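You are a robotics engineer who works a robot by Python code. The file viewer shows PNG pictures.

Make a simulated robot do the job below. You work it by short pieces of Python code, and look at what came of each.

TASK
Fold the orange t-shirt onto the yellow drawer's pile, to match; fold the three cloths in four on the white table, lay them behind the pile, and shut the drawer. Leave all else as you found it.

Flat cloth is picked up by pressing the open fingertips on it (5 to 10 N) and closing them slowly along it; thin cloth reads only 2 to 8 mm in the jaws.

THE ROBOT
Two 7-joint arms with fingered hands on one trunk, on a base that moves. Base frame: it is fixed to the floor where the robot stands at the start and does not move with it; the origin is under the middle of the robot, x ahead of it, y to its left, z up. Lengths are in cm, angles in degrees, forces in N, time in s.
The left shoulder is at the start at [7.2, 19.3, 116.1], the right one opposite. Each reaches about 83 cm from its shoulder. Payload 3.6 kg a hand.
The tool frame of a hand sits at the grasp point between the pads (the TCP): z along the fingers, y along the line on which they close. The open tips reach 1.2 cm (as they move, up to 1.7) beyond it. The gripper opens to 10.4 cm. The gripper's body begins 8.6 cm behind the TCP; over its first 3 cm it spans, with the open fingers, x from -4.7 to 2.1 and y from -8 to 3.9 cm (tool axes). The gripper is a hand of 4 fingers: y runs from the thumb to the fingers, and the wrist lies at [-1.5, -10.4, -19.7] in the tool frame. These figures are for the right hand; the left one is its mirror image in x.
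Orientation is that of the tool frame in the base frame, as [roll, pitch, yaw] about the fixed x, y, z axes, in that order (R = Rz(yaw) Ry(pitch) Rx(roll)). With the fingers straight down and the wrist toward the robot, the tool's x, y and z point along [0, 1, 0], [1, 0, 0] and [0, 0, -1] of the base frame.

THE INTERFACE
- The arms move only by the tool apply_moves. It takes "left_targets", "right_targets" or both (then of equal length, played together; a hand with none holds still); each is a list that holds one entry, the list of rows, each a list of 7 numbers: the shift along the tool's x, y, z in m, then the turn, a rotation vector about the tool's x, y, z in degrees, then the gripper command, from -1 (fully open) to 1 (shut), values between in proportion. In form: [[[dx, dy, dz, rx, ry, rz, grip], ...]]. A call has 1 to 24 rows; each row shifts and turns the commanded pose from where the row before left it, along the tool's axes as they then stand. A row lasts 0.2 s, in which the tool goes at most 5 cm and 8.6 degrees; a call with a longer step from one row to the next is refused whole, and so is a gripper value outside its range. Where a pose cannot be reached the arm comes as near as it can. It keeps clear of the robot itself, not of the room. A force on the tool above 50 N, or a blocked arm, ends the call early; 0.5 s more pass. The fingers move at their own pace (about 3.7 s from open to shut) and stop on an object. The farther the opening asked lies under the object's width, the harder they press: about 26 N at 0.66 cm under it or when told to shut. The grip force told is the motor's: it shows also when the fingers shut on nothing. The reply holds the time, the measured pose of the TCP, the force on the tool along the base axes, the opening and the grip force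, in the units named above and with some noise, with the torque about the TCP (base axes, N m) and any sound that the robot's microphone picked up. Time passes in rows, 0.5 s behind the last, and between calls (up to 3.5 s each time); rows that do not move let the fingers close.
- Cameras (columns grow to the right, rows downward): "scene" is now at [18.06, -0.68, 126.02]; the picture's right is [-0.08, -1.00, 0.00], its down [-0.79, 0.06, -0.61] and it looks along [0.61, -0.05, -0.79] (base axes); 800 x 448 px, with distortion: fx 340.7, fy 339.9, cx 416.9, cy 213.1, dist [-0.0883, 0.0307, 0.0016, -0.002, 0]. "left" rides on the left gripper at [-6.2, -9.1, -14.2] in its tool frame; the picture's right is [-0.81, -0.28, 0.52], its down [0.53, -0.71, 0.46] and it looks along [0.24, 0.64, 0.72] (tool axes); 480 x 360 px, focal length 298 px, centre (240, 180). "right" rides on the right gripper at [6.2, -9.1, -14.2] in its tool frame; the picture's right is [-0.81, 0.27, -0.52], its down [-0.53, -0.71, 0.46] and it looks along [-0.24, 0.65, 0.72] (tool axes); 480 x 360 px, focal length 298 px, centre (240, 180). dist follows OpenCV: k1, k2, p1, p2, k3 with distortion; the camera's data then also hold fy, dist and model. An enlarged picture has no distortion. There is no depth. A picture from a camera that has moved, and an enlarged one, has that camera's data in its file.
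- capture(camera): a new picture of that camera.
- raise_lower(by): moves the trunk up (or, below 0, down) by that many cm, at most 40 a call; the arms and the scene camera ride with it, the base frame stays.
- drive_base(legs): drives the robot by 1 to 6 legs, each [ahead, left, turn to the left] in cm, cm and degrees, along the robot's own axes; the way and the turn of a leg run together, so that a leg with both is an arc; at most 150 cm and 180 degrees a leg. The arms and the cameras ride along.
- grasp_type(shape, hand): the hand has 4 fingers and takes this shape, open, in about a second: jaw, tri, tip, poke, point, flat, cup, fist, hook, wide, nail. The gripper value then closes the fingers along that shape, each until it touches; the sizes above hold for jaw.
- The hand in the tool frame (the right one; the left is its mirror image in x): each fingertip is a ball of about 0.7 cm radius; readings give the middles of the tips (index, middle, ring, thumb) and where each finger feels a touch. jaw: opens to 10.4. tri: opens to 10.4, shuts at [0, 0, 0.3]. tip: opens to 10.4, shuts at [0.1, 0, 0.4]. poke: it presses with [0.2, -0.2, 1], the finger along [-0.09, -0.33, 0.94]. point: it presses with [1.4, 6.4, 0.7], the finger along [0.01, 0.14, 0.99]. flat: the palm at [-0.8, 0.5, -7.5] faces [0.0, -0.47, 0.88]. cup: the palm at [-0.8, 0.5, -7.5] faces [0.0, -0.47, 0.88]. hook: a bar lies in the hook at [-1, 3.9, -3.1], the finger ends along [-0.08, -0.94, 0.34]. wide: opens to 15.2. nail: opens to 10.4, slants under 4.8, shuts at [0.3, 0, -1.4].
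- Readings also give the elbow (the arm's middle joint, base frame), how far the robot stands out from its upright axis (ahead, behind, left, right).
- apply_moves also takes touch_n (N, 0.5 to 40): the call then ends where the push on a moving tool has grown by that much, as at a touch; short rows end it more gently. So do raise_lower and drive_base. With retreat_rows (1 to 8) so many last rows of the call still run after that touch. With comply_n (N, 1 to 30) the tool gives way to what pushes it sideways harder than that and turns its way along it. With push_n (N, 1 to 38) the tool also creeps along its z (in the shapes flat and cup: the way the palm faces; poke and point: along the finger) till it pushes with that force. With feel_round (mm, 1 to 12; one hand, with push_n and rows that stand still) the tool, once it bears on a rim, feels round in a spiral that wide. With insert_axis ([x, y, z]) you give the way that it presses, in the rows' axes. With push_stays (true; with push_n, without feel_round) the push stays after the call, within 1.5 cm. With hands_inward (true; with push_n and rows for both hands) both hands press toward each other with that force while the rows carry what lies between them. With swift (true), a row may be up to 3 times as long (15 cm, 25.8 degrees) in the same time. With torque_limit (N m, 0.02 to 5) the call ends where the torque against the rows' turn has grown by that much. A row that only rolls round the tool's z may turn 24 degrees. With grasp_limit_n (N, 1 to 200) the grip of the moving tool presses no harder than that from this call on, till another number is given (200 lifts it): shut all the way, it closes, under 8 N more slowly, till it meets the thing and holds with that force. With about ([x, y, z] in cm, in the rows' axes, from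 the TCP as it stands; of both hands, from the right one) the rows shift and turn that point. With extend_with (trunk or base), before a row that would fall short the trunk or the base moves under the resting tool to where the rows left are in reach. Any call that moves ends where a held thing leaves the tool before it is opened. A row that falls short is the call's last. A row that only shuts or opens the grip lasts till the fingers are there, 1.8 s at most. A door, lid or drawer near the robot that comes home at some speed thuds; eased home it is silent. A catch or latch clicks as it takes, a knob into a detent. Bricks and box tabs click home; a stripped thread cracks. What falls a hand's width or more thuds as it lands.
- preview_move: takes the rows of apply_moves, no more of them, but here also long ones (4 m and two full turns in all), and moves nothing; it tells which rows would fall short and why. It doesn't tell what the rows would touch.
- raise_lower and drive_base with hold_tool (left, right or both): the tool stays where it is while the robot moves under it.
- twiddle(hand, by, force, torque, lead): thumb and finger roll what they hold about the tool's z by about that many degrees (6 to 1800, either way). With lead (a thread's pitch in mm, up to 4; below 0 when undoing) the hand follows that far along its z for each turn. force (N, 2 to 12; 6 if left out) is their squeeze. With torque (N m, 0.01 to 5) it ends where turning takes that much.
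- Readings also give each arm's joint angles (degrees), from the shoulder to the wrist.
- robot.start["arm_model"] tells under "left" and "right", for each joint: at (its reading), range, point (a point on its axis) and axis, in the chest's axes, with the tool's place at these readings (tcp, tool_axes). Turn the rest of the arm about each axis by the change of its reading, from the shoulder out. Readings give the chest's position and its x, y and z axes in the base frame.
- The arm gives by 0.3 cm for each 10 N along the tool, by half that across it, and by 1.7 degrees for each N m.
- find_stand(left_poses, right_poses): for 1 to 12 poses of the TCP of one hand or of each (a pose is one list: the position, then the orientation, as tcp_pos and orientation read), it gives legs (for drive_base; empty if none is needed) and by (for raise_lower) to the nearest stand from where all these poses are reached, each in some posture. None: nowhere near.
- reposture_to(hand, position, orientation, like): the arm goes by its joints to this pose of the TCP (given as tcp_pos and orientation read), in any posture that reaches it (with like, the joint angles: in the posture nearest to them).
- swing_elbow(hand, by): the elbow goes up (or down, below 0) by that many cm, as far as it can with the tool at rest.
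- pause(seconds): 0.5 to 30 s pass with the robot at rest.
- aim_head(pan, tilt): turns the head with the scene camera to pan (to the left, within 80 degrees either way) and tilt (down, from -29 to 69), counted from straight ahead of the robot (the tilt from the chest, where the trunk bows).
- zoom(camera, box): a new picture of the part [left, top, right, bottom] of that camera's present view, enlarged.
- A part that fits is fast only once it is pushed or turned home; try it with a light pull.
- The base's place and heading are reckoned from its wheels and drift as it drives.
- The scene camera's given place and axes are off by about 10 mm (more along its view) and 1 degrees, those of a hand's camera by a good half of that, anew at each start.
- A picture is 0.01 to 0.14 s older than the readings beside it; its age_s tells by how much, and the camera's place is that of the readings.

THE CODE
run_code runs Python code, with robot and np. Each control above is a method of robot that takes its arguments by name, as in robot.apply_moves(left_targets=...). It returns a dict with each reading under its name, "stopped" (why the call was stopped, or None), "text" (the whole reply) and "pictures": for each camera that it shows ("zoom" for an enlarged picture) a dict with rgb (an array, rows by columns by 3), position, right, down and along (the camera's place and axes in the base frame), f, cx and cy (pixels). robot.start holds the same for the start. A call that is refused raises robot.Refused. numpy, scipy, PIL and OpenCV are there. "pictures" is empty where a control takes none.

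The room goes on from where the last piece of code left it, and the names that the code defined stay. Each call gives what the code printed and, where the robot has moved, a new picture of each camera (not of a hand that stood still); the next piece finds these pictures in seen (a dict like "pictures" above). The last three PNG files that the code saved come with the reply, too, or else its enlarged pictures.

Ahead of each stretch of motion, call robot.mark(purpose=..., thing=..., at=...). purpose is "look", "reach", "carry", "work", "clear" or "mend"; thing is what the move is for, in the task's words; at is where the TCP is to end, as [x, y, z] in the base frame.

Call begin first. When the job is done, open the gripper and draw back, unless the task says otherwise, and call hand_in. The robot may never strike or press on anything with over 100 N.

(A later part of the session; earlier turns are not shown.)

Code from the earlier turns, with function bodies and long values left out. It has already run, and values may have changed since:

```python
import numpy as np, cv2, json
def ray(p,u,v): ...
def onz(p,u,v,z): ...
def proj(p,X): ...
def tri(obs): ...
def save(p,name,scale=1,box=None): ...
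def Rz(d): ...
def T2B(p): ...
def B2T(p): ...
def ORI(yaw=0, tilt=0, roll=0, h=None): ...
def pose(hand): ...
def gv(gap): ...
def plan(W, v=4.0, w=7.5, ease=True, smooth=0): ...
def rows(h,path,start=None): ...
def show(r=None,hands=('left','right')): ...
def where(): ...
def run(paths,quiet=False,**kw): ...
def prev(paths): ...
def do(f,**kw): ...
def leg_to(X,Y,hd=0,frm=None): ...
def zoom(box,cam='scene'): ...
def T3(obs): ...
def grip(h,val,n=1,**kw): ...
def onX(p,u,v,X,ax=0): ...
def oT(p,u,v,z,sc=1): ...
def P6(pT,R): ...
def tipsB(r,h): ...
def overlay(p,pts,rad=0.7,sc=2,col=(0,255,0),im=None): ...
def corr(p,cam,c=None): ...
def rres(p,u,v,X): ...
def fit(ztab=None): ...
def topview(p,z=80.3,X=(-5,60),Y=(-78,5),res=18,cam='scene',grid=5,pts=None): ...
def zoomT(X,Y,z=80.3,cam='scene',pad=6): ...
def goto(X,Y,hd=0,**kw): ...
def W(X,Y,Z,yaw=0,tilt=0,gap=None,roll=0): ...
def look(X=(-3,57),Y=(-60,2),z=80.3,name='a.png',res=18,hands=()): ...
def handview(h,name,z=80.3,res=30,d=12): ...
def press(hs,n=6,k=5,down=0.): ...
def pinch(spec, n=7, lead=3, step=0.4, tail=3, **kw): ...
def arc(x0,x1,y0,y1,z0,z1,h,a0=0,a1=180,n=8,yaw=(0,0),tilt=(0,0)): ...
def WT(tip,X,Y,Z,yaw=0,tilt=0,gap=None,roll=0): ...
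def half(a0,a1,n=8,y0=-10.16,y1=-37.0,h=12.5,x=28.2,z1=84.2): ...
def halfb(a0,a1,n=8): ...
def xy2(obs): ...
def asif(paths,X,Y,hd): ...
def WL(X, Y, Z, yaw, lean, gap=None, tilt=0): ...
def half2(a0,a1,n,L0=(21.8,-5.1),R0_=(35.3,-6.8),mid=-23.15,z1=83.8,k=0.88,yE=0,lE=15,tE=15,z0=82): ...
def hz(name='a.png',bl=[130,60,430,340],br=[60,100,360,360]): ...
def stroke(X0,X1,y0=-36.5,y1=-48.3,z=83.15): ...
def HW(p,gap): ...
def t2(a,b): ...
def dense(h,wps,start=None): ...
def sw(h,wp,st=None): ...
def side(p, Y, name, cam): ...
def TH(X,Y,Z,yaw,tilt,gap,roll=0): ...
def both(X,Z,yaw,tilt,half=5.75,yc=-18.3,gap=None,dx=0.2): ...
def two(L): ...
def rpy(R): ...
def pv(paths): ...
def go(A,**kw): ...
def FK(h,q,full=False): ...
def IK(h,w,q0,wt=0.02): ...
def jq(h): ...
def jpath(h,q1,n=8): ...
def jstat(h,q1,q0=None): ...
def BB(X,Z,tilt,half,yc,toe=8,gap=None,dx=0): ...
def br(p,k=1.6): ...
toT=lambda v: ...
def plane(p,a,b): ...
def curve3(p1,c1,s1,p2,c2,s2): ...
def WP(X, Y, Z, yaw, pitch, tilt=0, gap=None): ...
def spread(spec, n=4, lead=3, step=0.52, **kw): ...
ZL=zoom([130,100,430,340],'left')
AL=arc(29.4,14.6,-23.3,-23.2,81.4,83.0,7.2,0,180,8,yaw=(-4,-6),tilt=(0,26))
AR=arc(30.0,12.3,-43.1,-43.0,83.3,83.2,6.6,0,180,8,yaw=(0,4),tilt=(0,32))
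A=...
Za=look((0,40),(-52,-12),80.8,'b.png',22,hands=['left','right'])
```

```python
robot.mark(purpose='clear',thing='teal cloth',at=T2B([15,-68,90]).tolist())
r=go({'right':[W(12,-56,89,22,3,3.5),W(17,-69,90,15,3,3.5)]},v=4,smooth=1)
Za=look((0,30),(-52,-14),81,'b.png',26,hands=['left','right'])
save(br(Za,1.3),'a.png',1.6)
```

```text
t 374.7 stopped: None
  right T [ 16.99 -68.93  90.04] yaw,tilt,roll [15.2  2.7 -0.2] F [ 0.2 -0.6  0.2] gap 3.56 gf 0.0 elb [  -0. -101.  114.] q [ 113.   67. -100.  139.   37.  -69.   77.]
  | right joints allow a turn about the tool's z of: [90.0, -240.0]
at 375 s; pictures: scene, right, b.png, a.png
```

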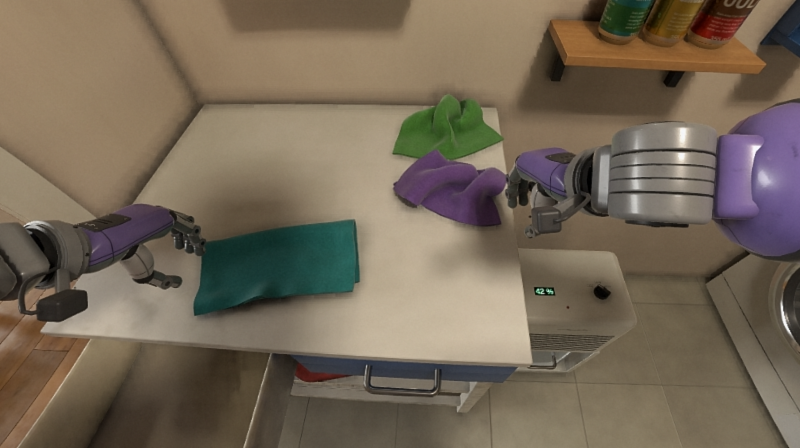

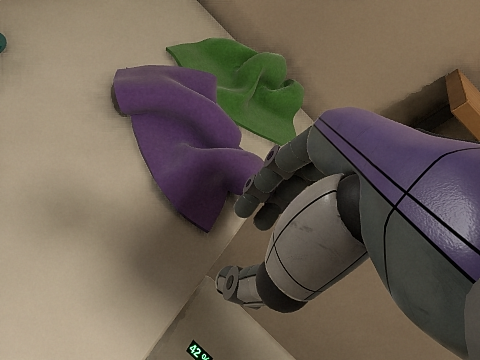

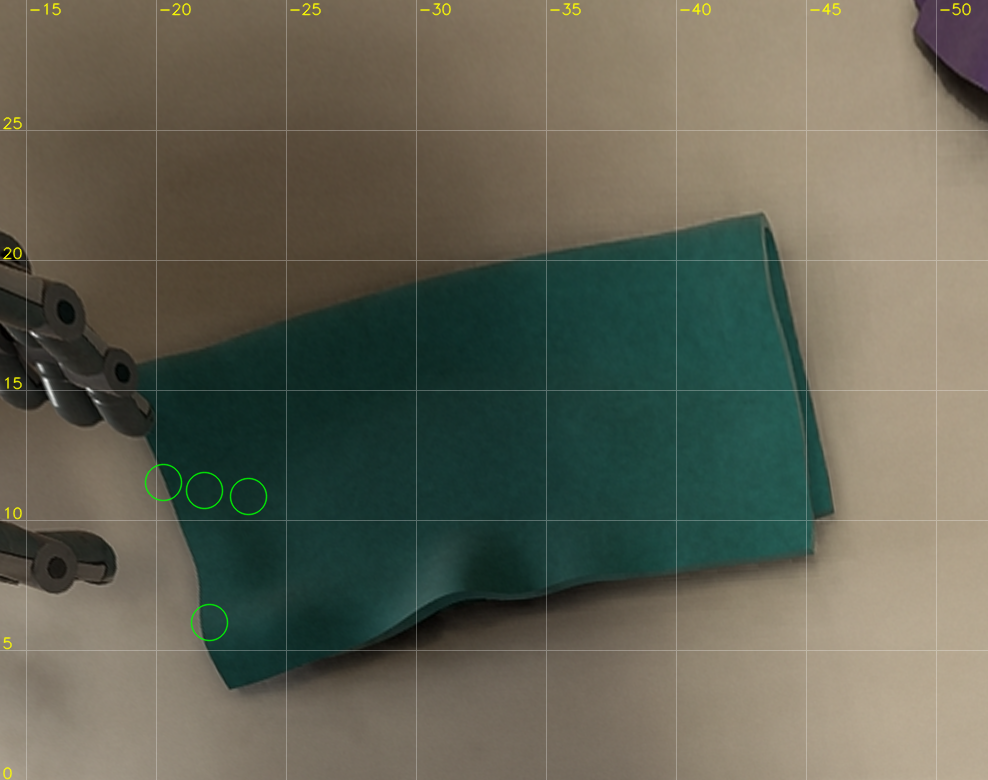

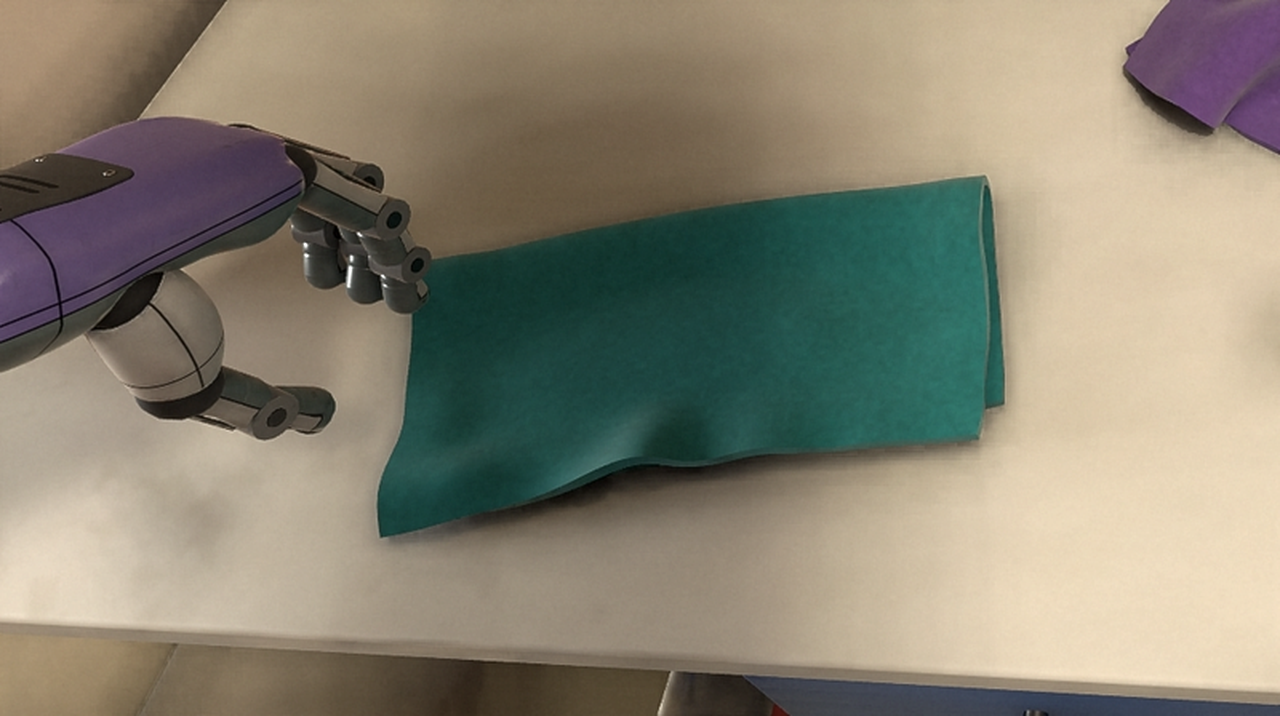

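```python
robot.mark(purpose='reach',thing='teal cloth',at=T2B([14.0,-41.3,81.7]).tolist())
r=go({'left':[W(13.3,-38.5,86.5,-74,0,3.9),W(14.0,-41.3,84.5,-80,0,3.9),W(14.0,-41.3,82.2,-80,0,3.9)]},v=[3,1.6,1.1],smooth=0)
r=pinch({'left':(3.9,-0.6)},n=6,lead=4,grasp_limit_n=14)
Za=look((0,30),(-52,-14),81,'b.png',26,hands=['left','right'])
ZL=zoom([130,100,430,340],'left');save(br(ZL,1.3),'a.png',2)
```

```text
t 378.1 stopped: None
  left T [ 13.99 -41.36  82.27] yaw,tilt,roll [-79.9   0.2   0. ] F [-0.4  0.2  0. ] gap 3.8 gf 0.1 elb [ -8. -13. 106.] q [ 90.  51. -79. 105.  95. -54. -45.]
  | left joints allow a turn about the tool's z of: [150.0, -180.0]
t 381.5 stopped: None
  left T [ 13.65 -39.5   81.66] yaw,tilt,roll [-80.    0.5   0.1] F [-0.6 -2.5  7.3] gap 1.16 gf 13.7 elb [-10. -12. 106.] q [ 88.  54. -78. 104.  97. -54. -49.]
  | left_mean force: [1.46, -1.45, 7.12]
  | right_mean force: [0.57, -0.31, 0.34]
  | left joints allow a turn about the tool's z of: [150.0, -180.0]
at 382 s; pictures: scene, left, b.png, a.png
```

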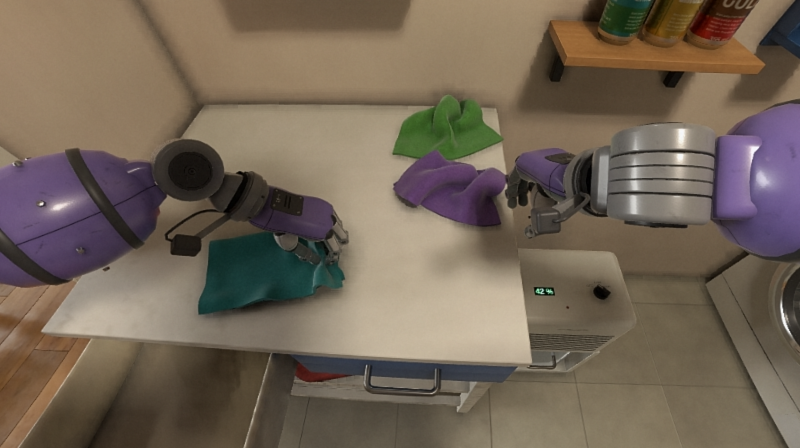

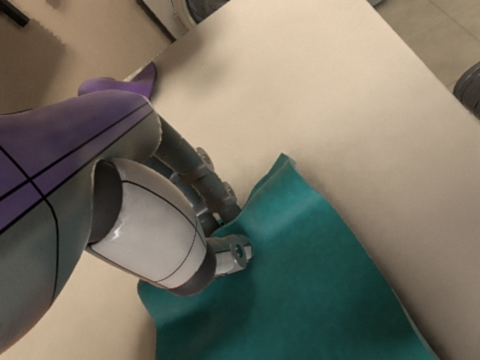

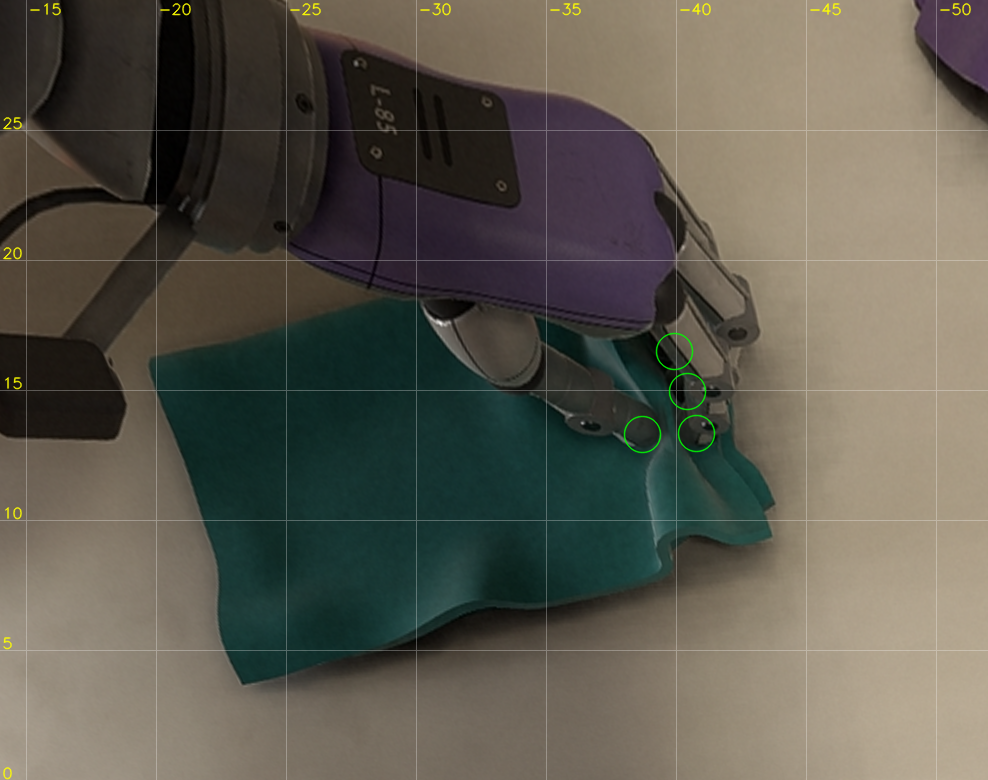

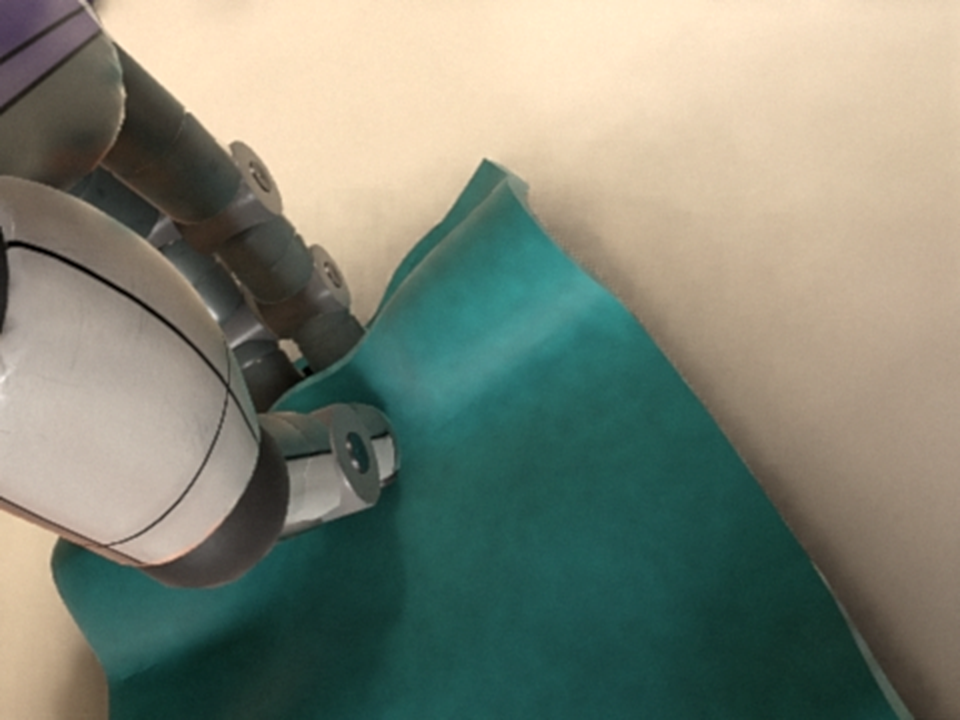

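```python
robot.mark(purpose='work',thing='teal cloth',at=T2B([10.9,-27,84.3]).tolist())
AL=arc(13.65,10.9,-39.5,-27.1,81.7,84.2,5.2,0,180,10,yaw=(-80,-74),tilt=(0,20))
r=go({'left':AL[:5]},v=1.4)
Za=look((0,30),(-52,-14),81,'b.png',26,hands=['left','right']);save(br(Za,1.3),'a.png',1.6)
```

```text
t 384.0 stopped: None
  left T [ 12.23 -33.19  87.88] yaw,tilt,roll [-77.    9.8  -0.1] F [-0.3  0.3  0. ] gap 0.98 gf 13.4 elb [-16.  -8. 109.] q [ 85.  68. -68. 106. 116. -57. -63.]
  | left joints allow a turn about the tool's z of: [140.0, -190.0]
at 384 s; pictures: scene, left, b.png, a.png
```

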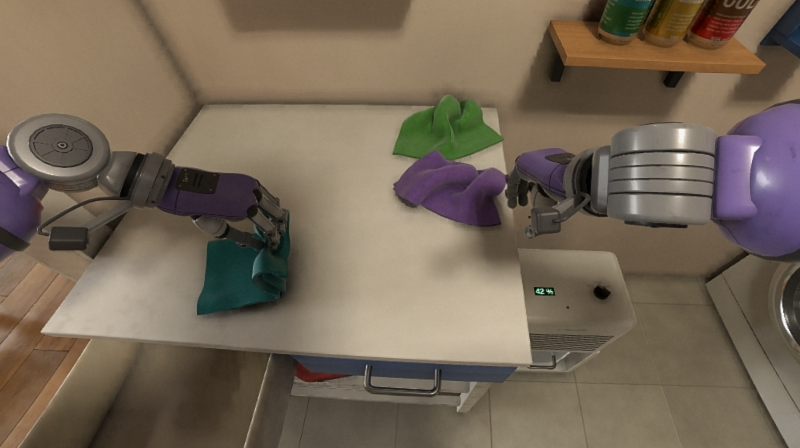

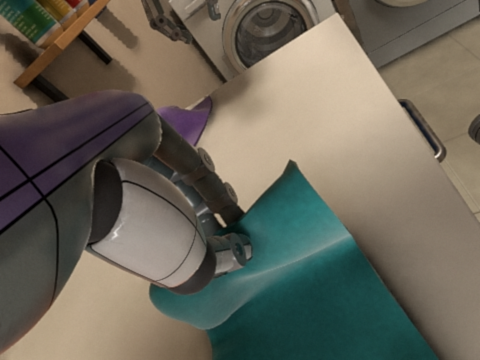

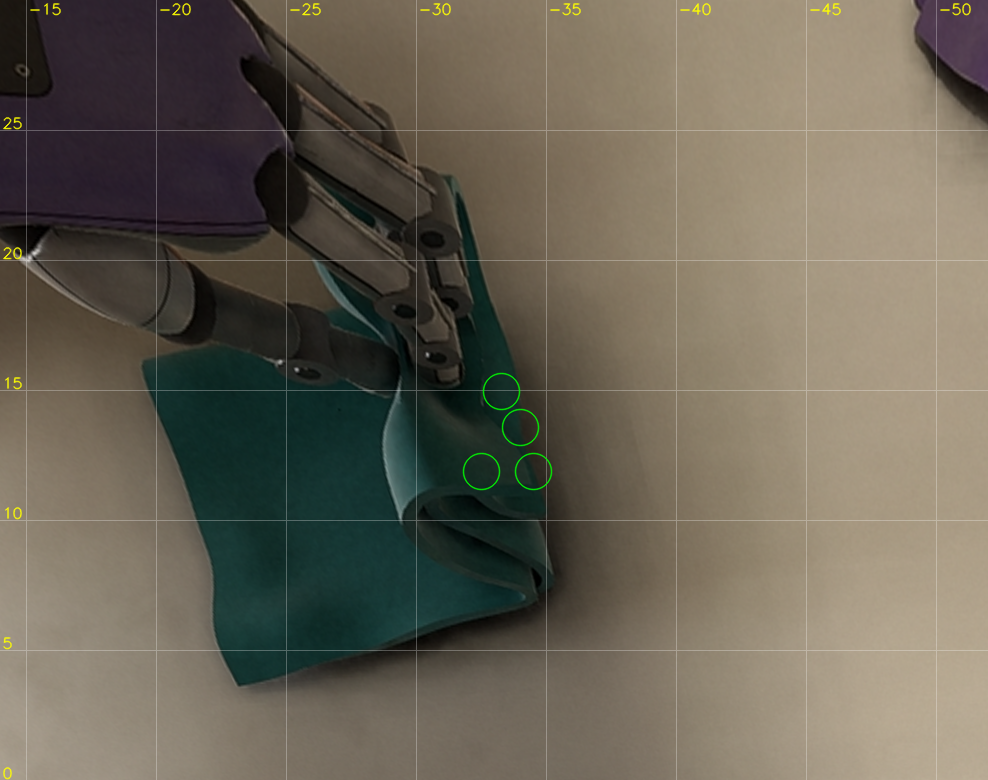

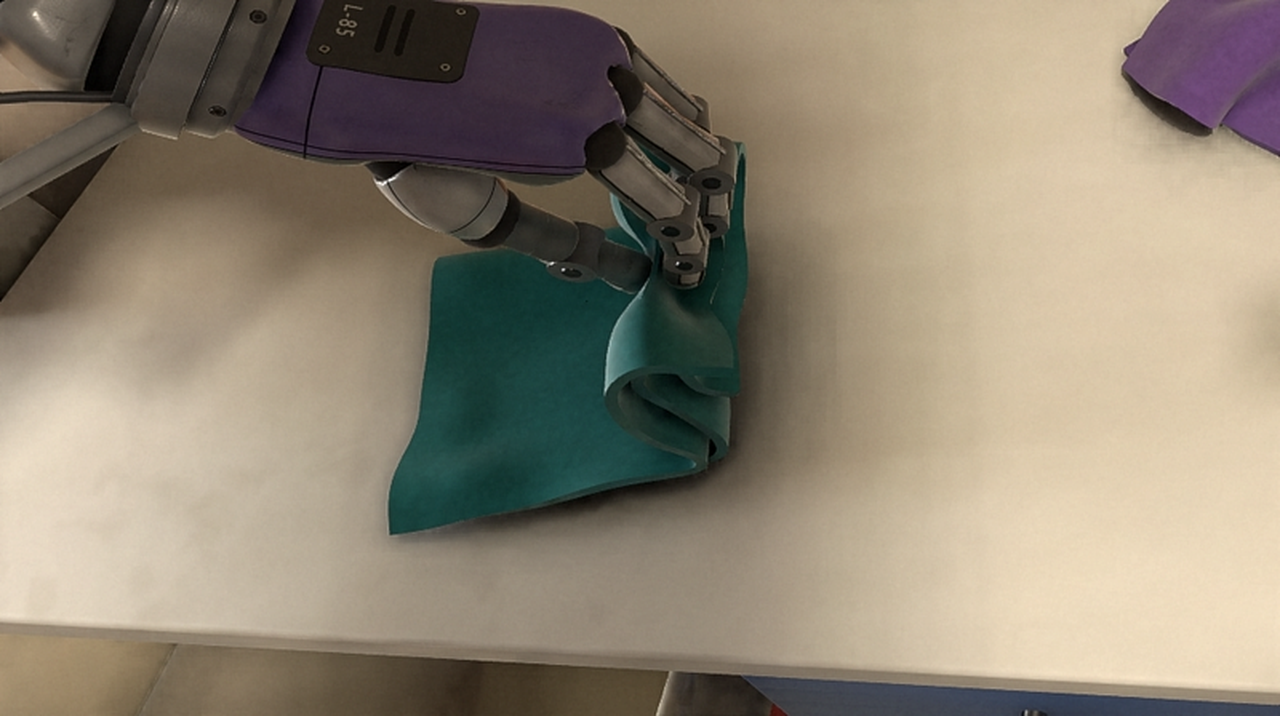

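```python
r=go({'left':[W(11.6,-30,87.5,-76,20),W(11.1,-27.8,86.2,-75,30),W(10.9,-26.8,84.8,-74,36)]},v=1.2,w=5)
Za=look((0,30),(-52,-14),81,'b.png',26,hands=['left','right']);save(br(Za,1.3),'a.png',1.6)
```

```text
t 386.2 stopped: None
  left T [ 10.87 -26.78  84.78] yaw,tilt,roll [-73.8  35.8  -0.2] F [-0.4  0.3  0.2] gap 0.98 gf 13.7 elb [-20.  -8. 106.] q [  62.   69.  -57.   83.  155.  -66. -107.]
  | left joints allow a turn about the tool's z of: [110.0, -60.0]
at 387 s; pictures: scene, left, b.png, a.png
```

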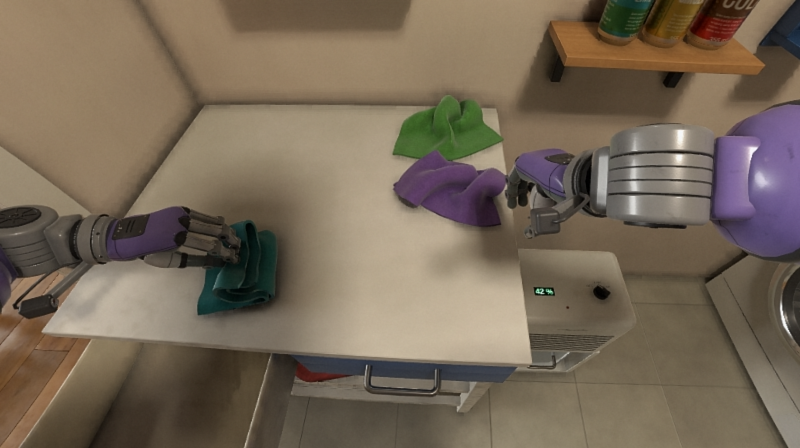

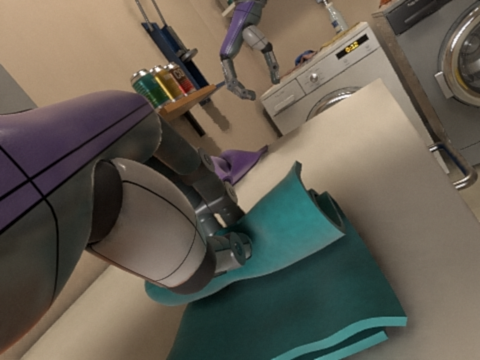

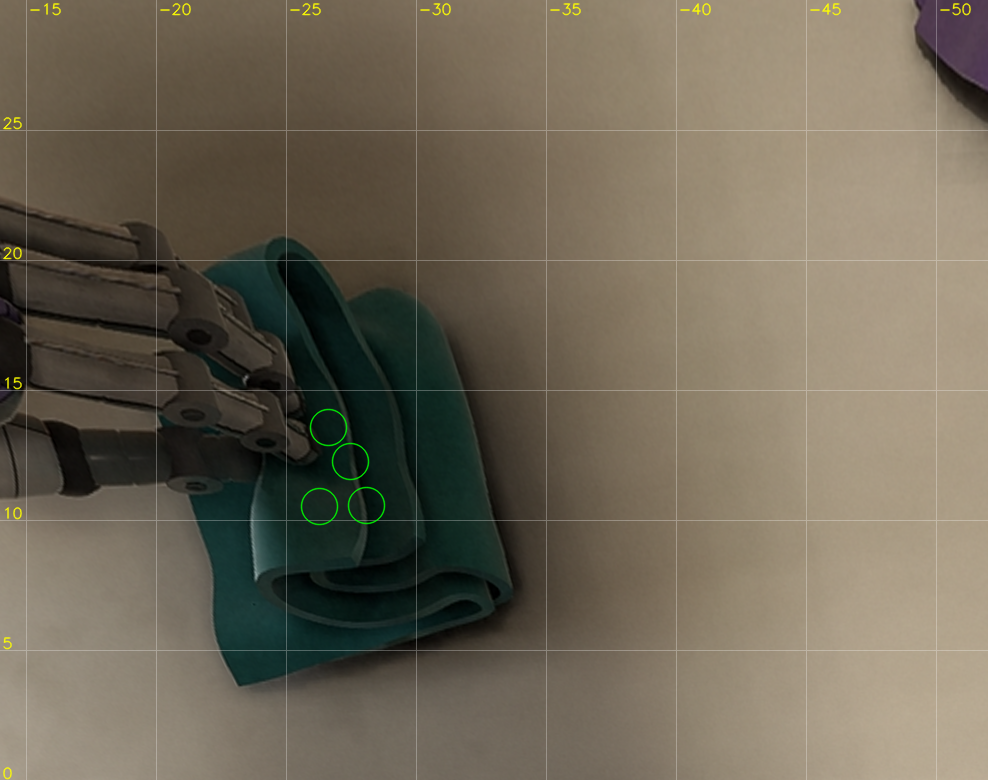

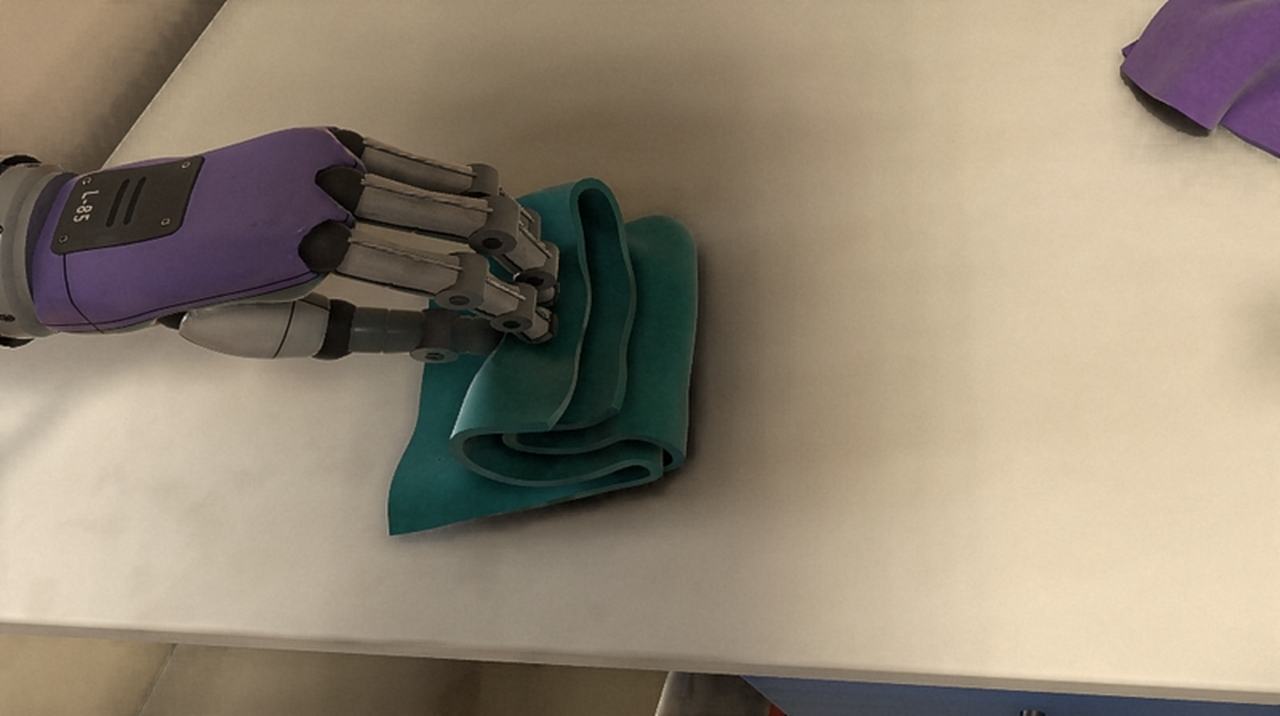

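```python
r=go({'left':[W(11.3,-28.4,84.5,-74,32)]},v=0.6,w=5)
robot.mark(purpose='clear',thing='teal cloth',at=T2B([10.5,-25,87]).tolist())
r=go({'left':[W(11.1,-27.8,85.2,-74,24,3.0),W(10.6,-26,86,-74,12,6.0)]},v=[0.2,0.35],w=3,ease=False)
Za=look((0,30),(-52,-14),81,'b.png',26,hands=['left','right']);save(br(Za,1.3),'a.png',1.6)
```

```text
t 388.0 stopped: None
  left T [ 11.31 -28.4   84.51] yaw,tilt,roll [-74.1  32.3   0.2] F [-0.4  1.   0.6] gap 0.96 gf 13.9 elb [-20.  -9. 106.] q [  61.   69.  -54.   88.  148.  -62. -101.]
  | left joints allow a turn about the tool's z of: [110.0, -50.0]
t 390.9 stopped: None
  left T [ 10.61 -25.96  86.05] yaw,tilt,roll [-74.1  11.9   0. ] F [-0.3  0.3 -0.2] gap 5.96 gf 0.0 elb [-20.  -7. 109.] q [ 72.  74. -58.  99. 125. -60. -78.]
  | left joints allow a turn about the tool's z of: [130.0, -40.0]
at 391 s; pictures: scene, left, b.png, a.png
```

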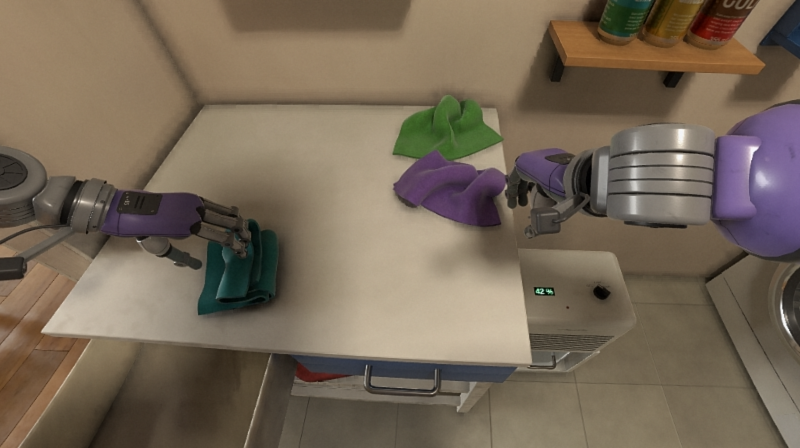

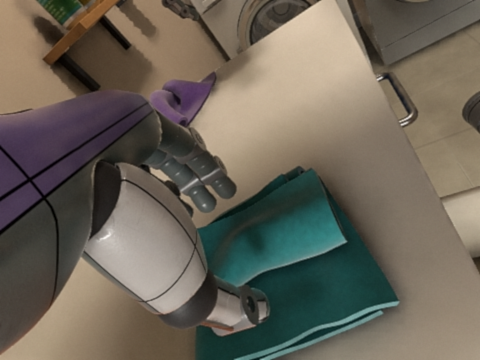

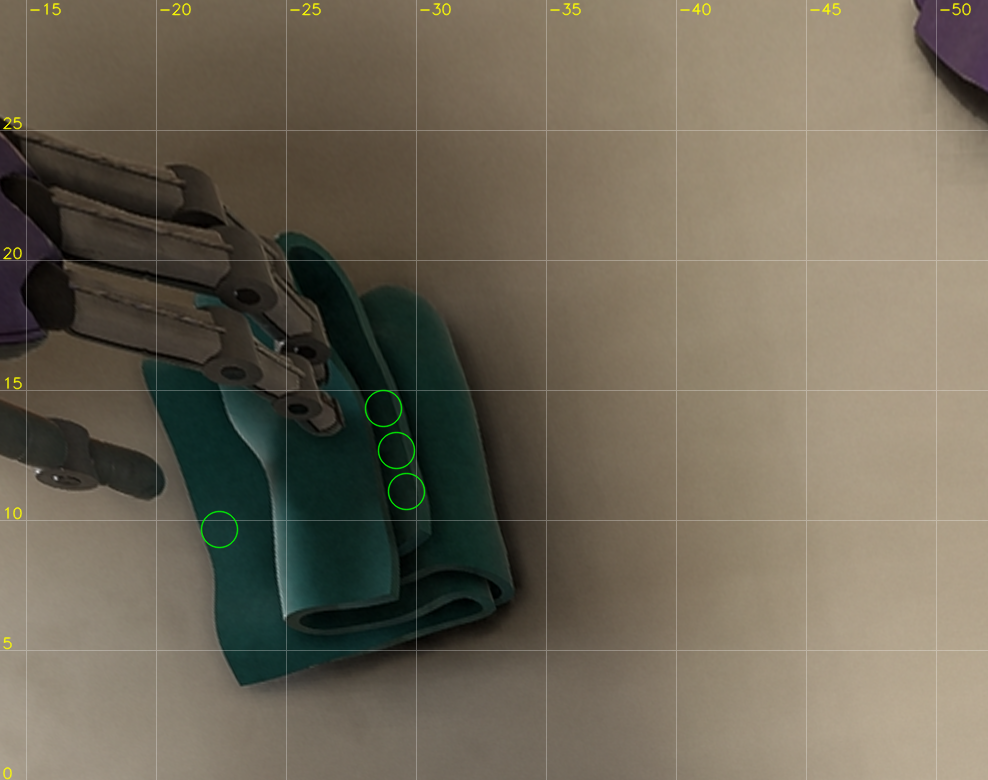

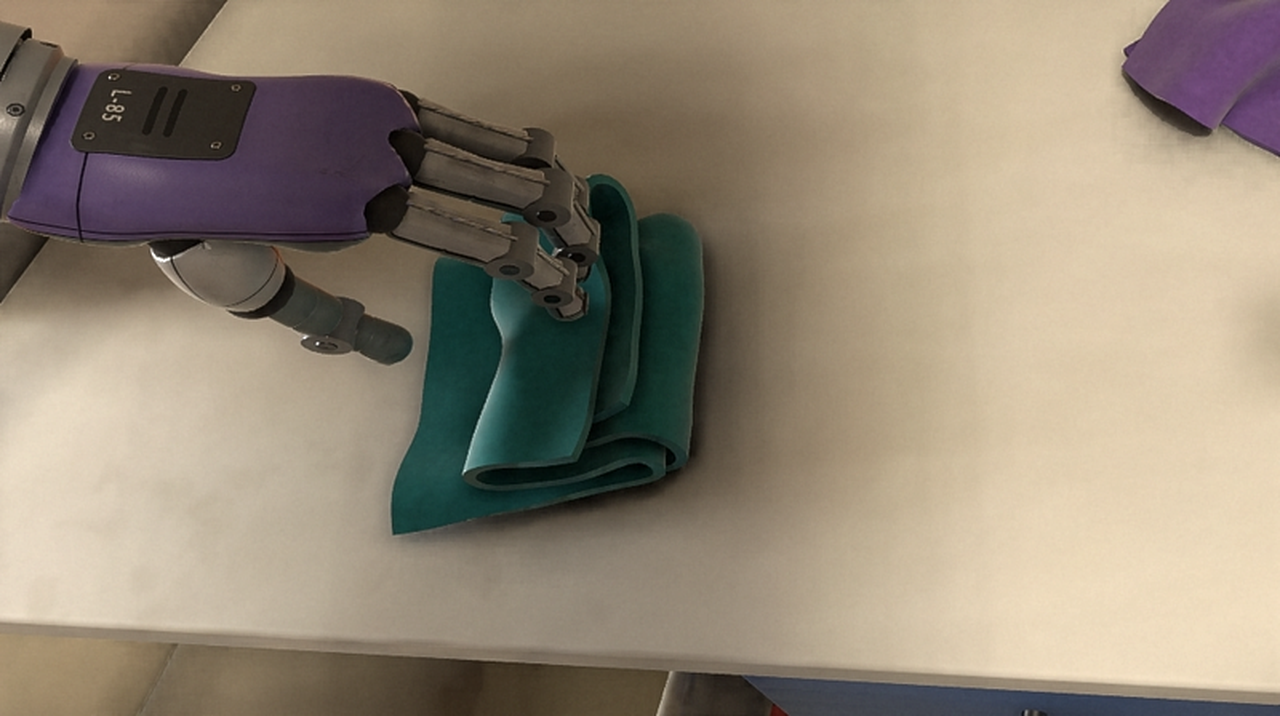

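```python
q=corr(Za,'scene');ZL=zoom([180,130,420,360],'left');ql=corr(ZL,'left');save(br(ZL,1.3),'a.png',2)
pl=corr(seen['left'],'left');s=1.6
print('upper tail corner',T3([(q,577/s,459/s),(pl,315,169)]))
print('bend',T3([(q,464/s,474/s),(pl,347,243)]))
print('left near corner',T3([(q,393/s,533/s),(pl,399,303)]))
print('lower tail',T3([(q,630/s,403/s),(pl,300,167)]))
for zz in [82,82.5,83,83.5]: print(zz,np.round(oT(q,650,437,zz,s),1),np.round(oT(q,698,340,zz,s),1))
```

```text
upper tail corner (array([  5.77, -30.98,  83.87]), [0.15, 0.15])
bend (array([  5.31, -25.94,  82.39]), [0.35, 0.35])
left near corner (array([  3.65, -22.9 ,  80.57]), [0.2, 0.2])
lower tail (array([  7.54, -32.22,  83.68]), [0.76, 0.76])
82 [  7.7 -32.5  82. ] [ 12.1 -33.   82. ]
82.5 [  7.5 -32.7  82.5] [ 11.8 -33.3  82.5]
83 [  7.3 -33.   83. ] [ 11.6 -33.5  83. ]
83.5 [  7.1 -33.2  83.5] [ 11.3 -33.8  83.5]
at 391 s; pictures: a.png
```

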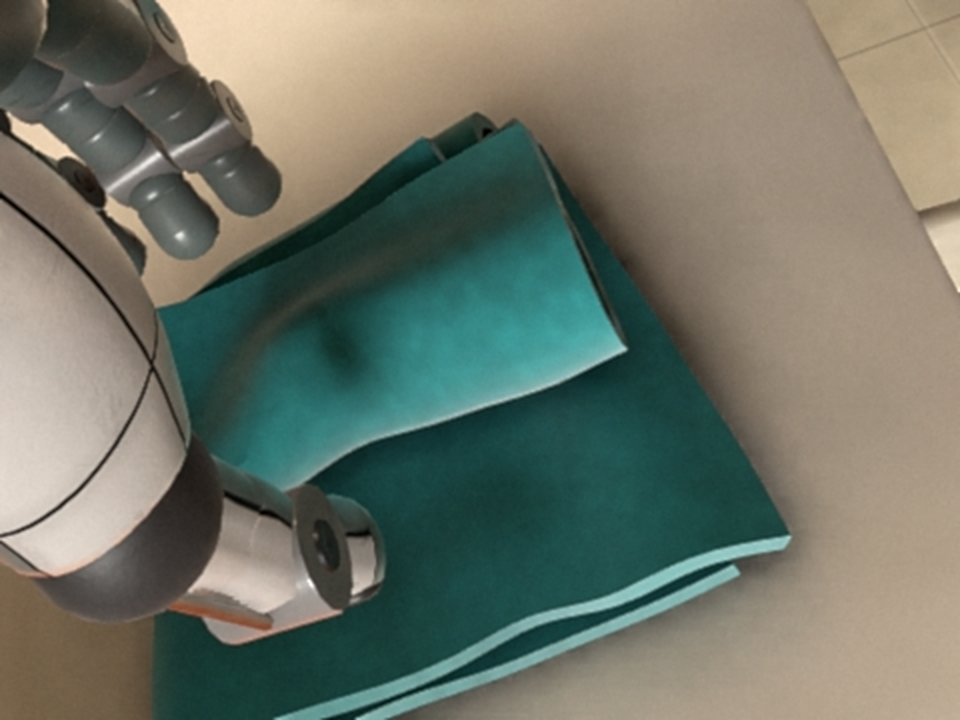

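```python
robot.mark(purpose='work',thing='teal cloth',at=T2B([7.5,-18,84.6]).tolist())
def FT(X,Y,Z,yaw,tilt,gap,h='left'):   # the middle finger's tip at X,Y,Z
    return WT([1.1 if h=='left' else -1.1,gap/2+0.72,0.4],X,Y,Z,yaw,tilt,gap)
r=go({'left':[FT(12.3,-34.6,85.6,-74,-6,7.5),FT(12.2,-34.4,83.7,-74,-10,8),FT(11.6,-32,83.45,-74,-10,8),FT(10.9,-29.5,83.3,-74,-10,8),FT(9.9,-25.5,83.4,-74,-10,8),FT(9.2,-22.5,83.5,-74,-10,8),FT(9,-21,86.5,-74,-6,8)]},v=[1.4,0.9,0.9,1,1.1,1.1,1.5],w=5)
Za=look((0,30),(-52,-14),81,'b.png',26,hands=['left','right']);save(br(Za,1.3),'a.png',1.6)
```

```text
t 395.4 stopped: None
  left T [  6.71 -16.88  87.4 ] yaw,tilt,roll [-74.1  -5.9  -0.2] F [-0.4  0.6 -0.5] gap 8.06 gf 0.2 elb [-23.  -7. 113.] q [ 79.  82. -61. 100. 113. -69. -72.]
  | left joints allow a turn about the tool's z of: [130.0, -200.0]
at 395 s; pictures: scene, left, b.png, a.png
```

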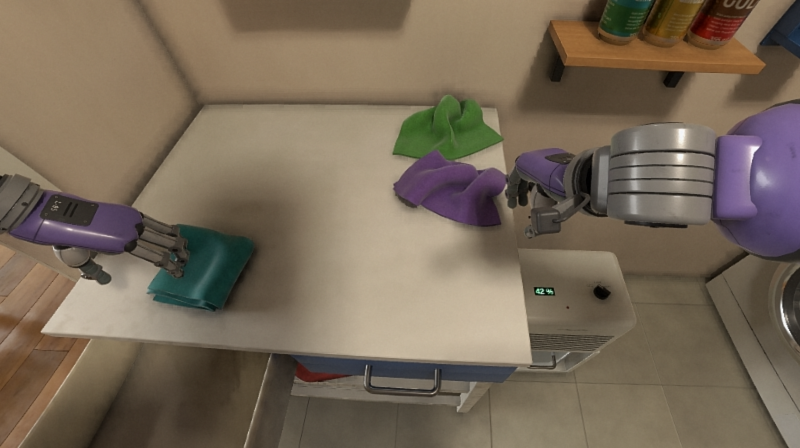

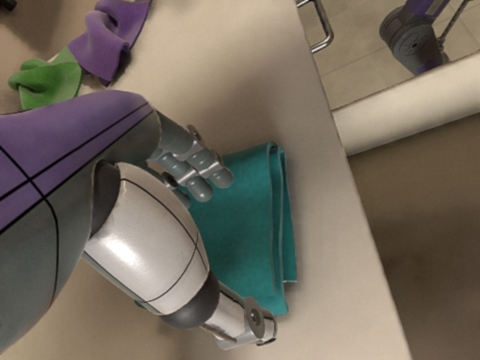

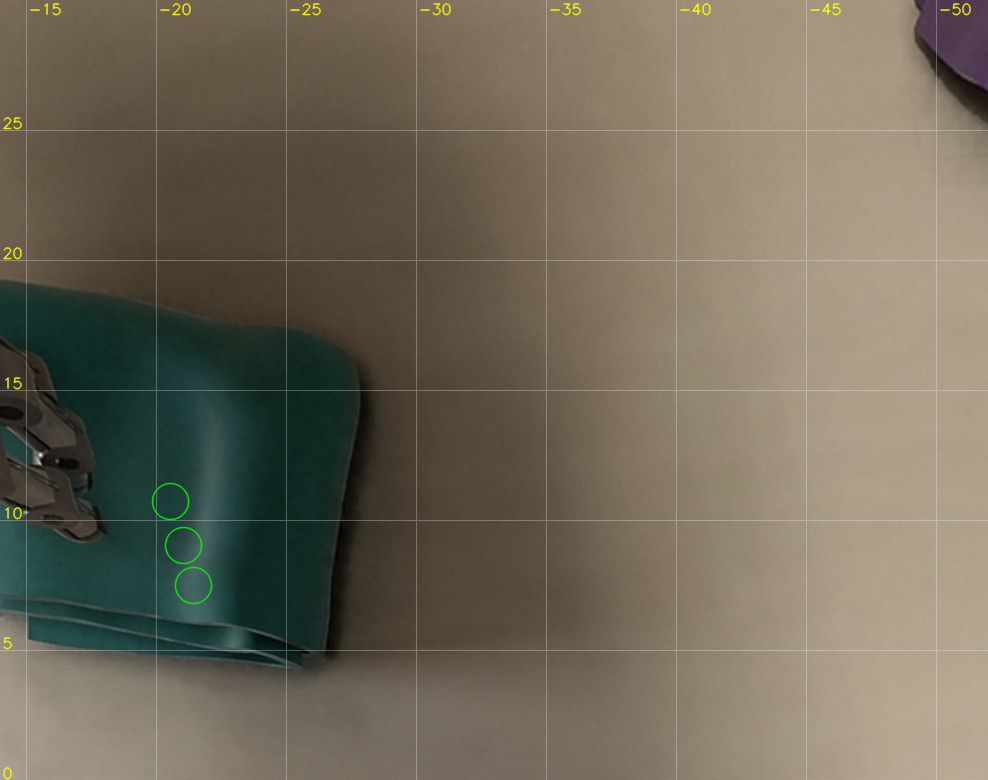

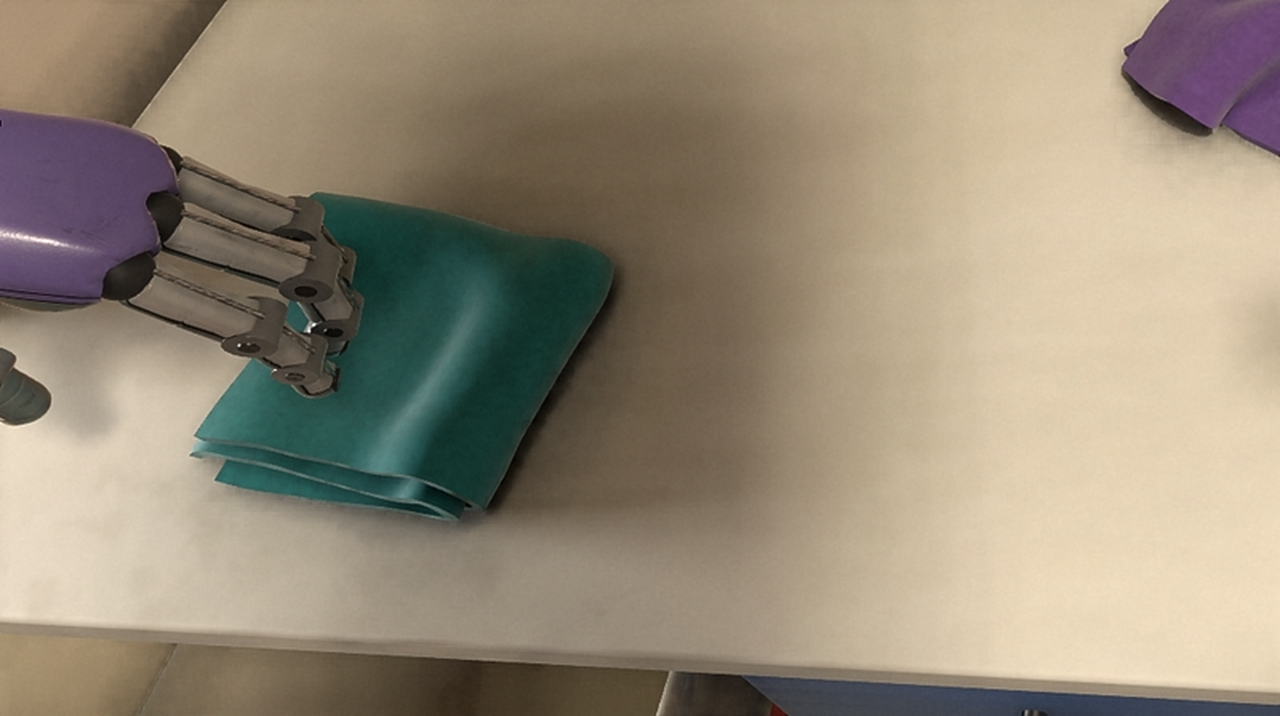

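```python
BOX={'top':([-0.4,-71,77],[55,0,80]),'wallL':([-41,-2.5,62],[7,-1.2,74.2]),'wallR':([-41,-33.6,62],[7,-32.3,74.2]),'floor':([-41,-33,62],[7,-2,63.8]),
     'pile':([-39,-27,63],[-17,-8.5,70.5]),'back':([5.9,-33,62],[7,-2,74.2]),'front':([-42.8,-35.2,61.5],[-39.4,-0.4,77.6]),'trim':([10,0.4,0],[19,14,200]),'wall':([19,2,0],[60,14,200]),'blue':([-3.5,-70,61.5],[2,-35.5,77.6])}
def hpts(h,w,gap=None):
    p,R,g=w;gp=gap if gap is not None else max(0.8,(1-g)/2*10.4);u=gp/10.4;s=-1 if h=='left' else 1
    L=[('th',[0,-(gp/2+.72),.25],.7),('thJ',[0,-2.8-3.2*u,-1.6-.7*u],1.0),('thB',[0,-4.6-.8*u,-4.5-1.5*u],1.3),('thB2',[0,-5.2,-7],1.7),('base',[-1.3,-5,-10.5],3.2),('palm',[-1.3,0,-10.5],3.2),('neck',[-1.4,-7,-15],3.6),('wrist',[-1.5,-10.4,-19.7],5.5),('cam',[6.2,-9.1,-14.2],2.3)]
    for x in (0.6,-1.1,-2.8): L+=[('f',[x,gp/2+.72,.4 if x>-2 else 0],.7),('fJ',[x,3+2.9*u,-3.5],.9),('kn',[x,2.9,-8.6],1.1)]
    return [(n,B2T(p+R@np.array([s*a[0],a[1],a[2]])),r) for n,a,r in L]
def clear(h,path,lim=1.5,gap=None,skip=()):
    best={}
    for i,w in enumerate(path):
        for n,c,r in hpts(h,w,gap):
            for b,(lo,hi) in BOX.items():
                d=np.linalg.norm(np.maximum(0,np.maximum(np.array(lo)-c,c-np.array(hi))))-r
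                if d<lim and (n,b) not in skip and d<best.get((n,b),(9,))[0]: best[(n,b)]=(round(float(d),1),i)
    return best
Za=look((0,25),(-35,-8),81.5,'b.png',34,hands=['left'])
wl=[W(0,-17.5,88,-45,12,9.5),FT(3,-19,87.5,-6,44,10.3),FT(8.3,-19.3,84.3,-6,48,10.3)]
P=plan({'left':wl},smooth=1);print(len(P['left']),clear('left',P['left']),pv(P),sw('left',wl))
print(clear('left',[FT(8.3,-19.3,82.1,-6,48,10.3)],3))
```

```text
15 {('th', 'top'): (0.5, 13), ('thJ', 'top'): (0.3, 14)} left hand would fall short: row 12, 13, 14, 15 (row 12: joint 2, 3 at its end (1 is at the shoulder); short by 0.3 cm and 2.0 degrees; another posture of the arm reaches the last pose; with extend_with the robot looks for a place from which the rows are in rea [36.5, 33.5, 37.9]
{('th', 'top'): (2.8, 0), ('thJ', 'top'): (1.3, 0), ('thB', 'top'): (2.3, 0), ('thB2', 'top'): (2.6, 0), ('palm', 'top'): (2.8, 0), ('f', 'top'): (1.4, 0)}
at 395 s; pictures: scene, b.png
```

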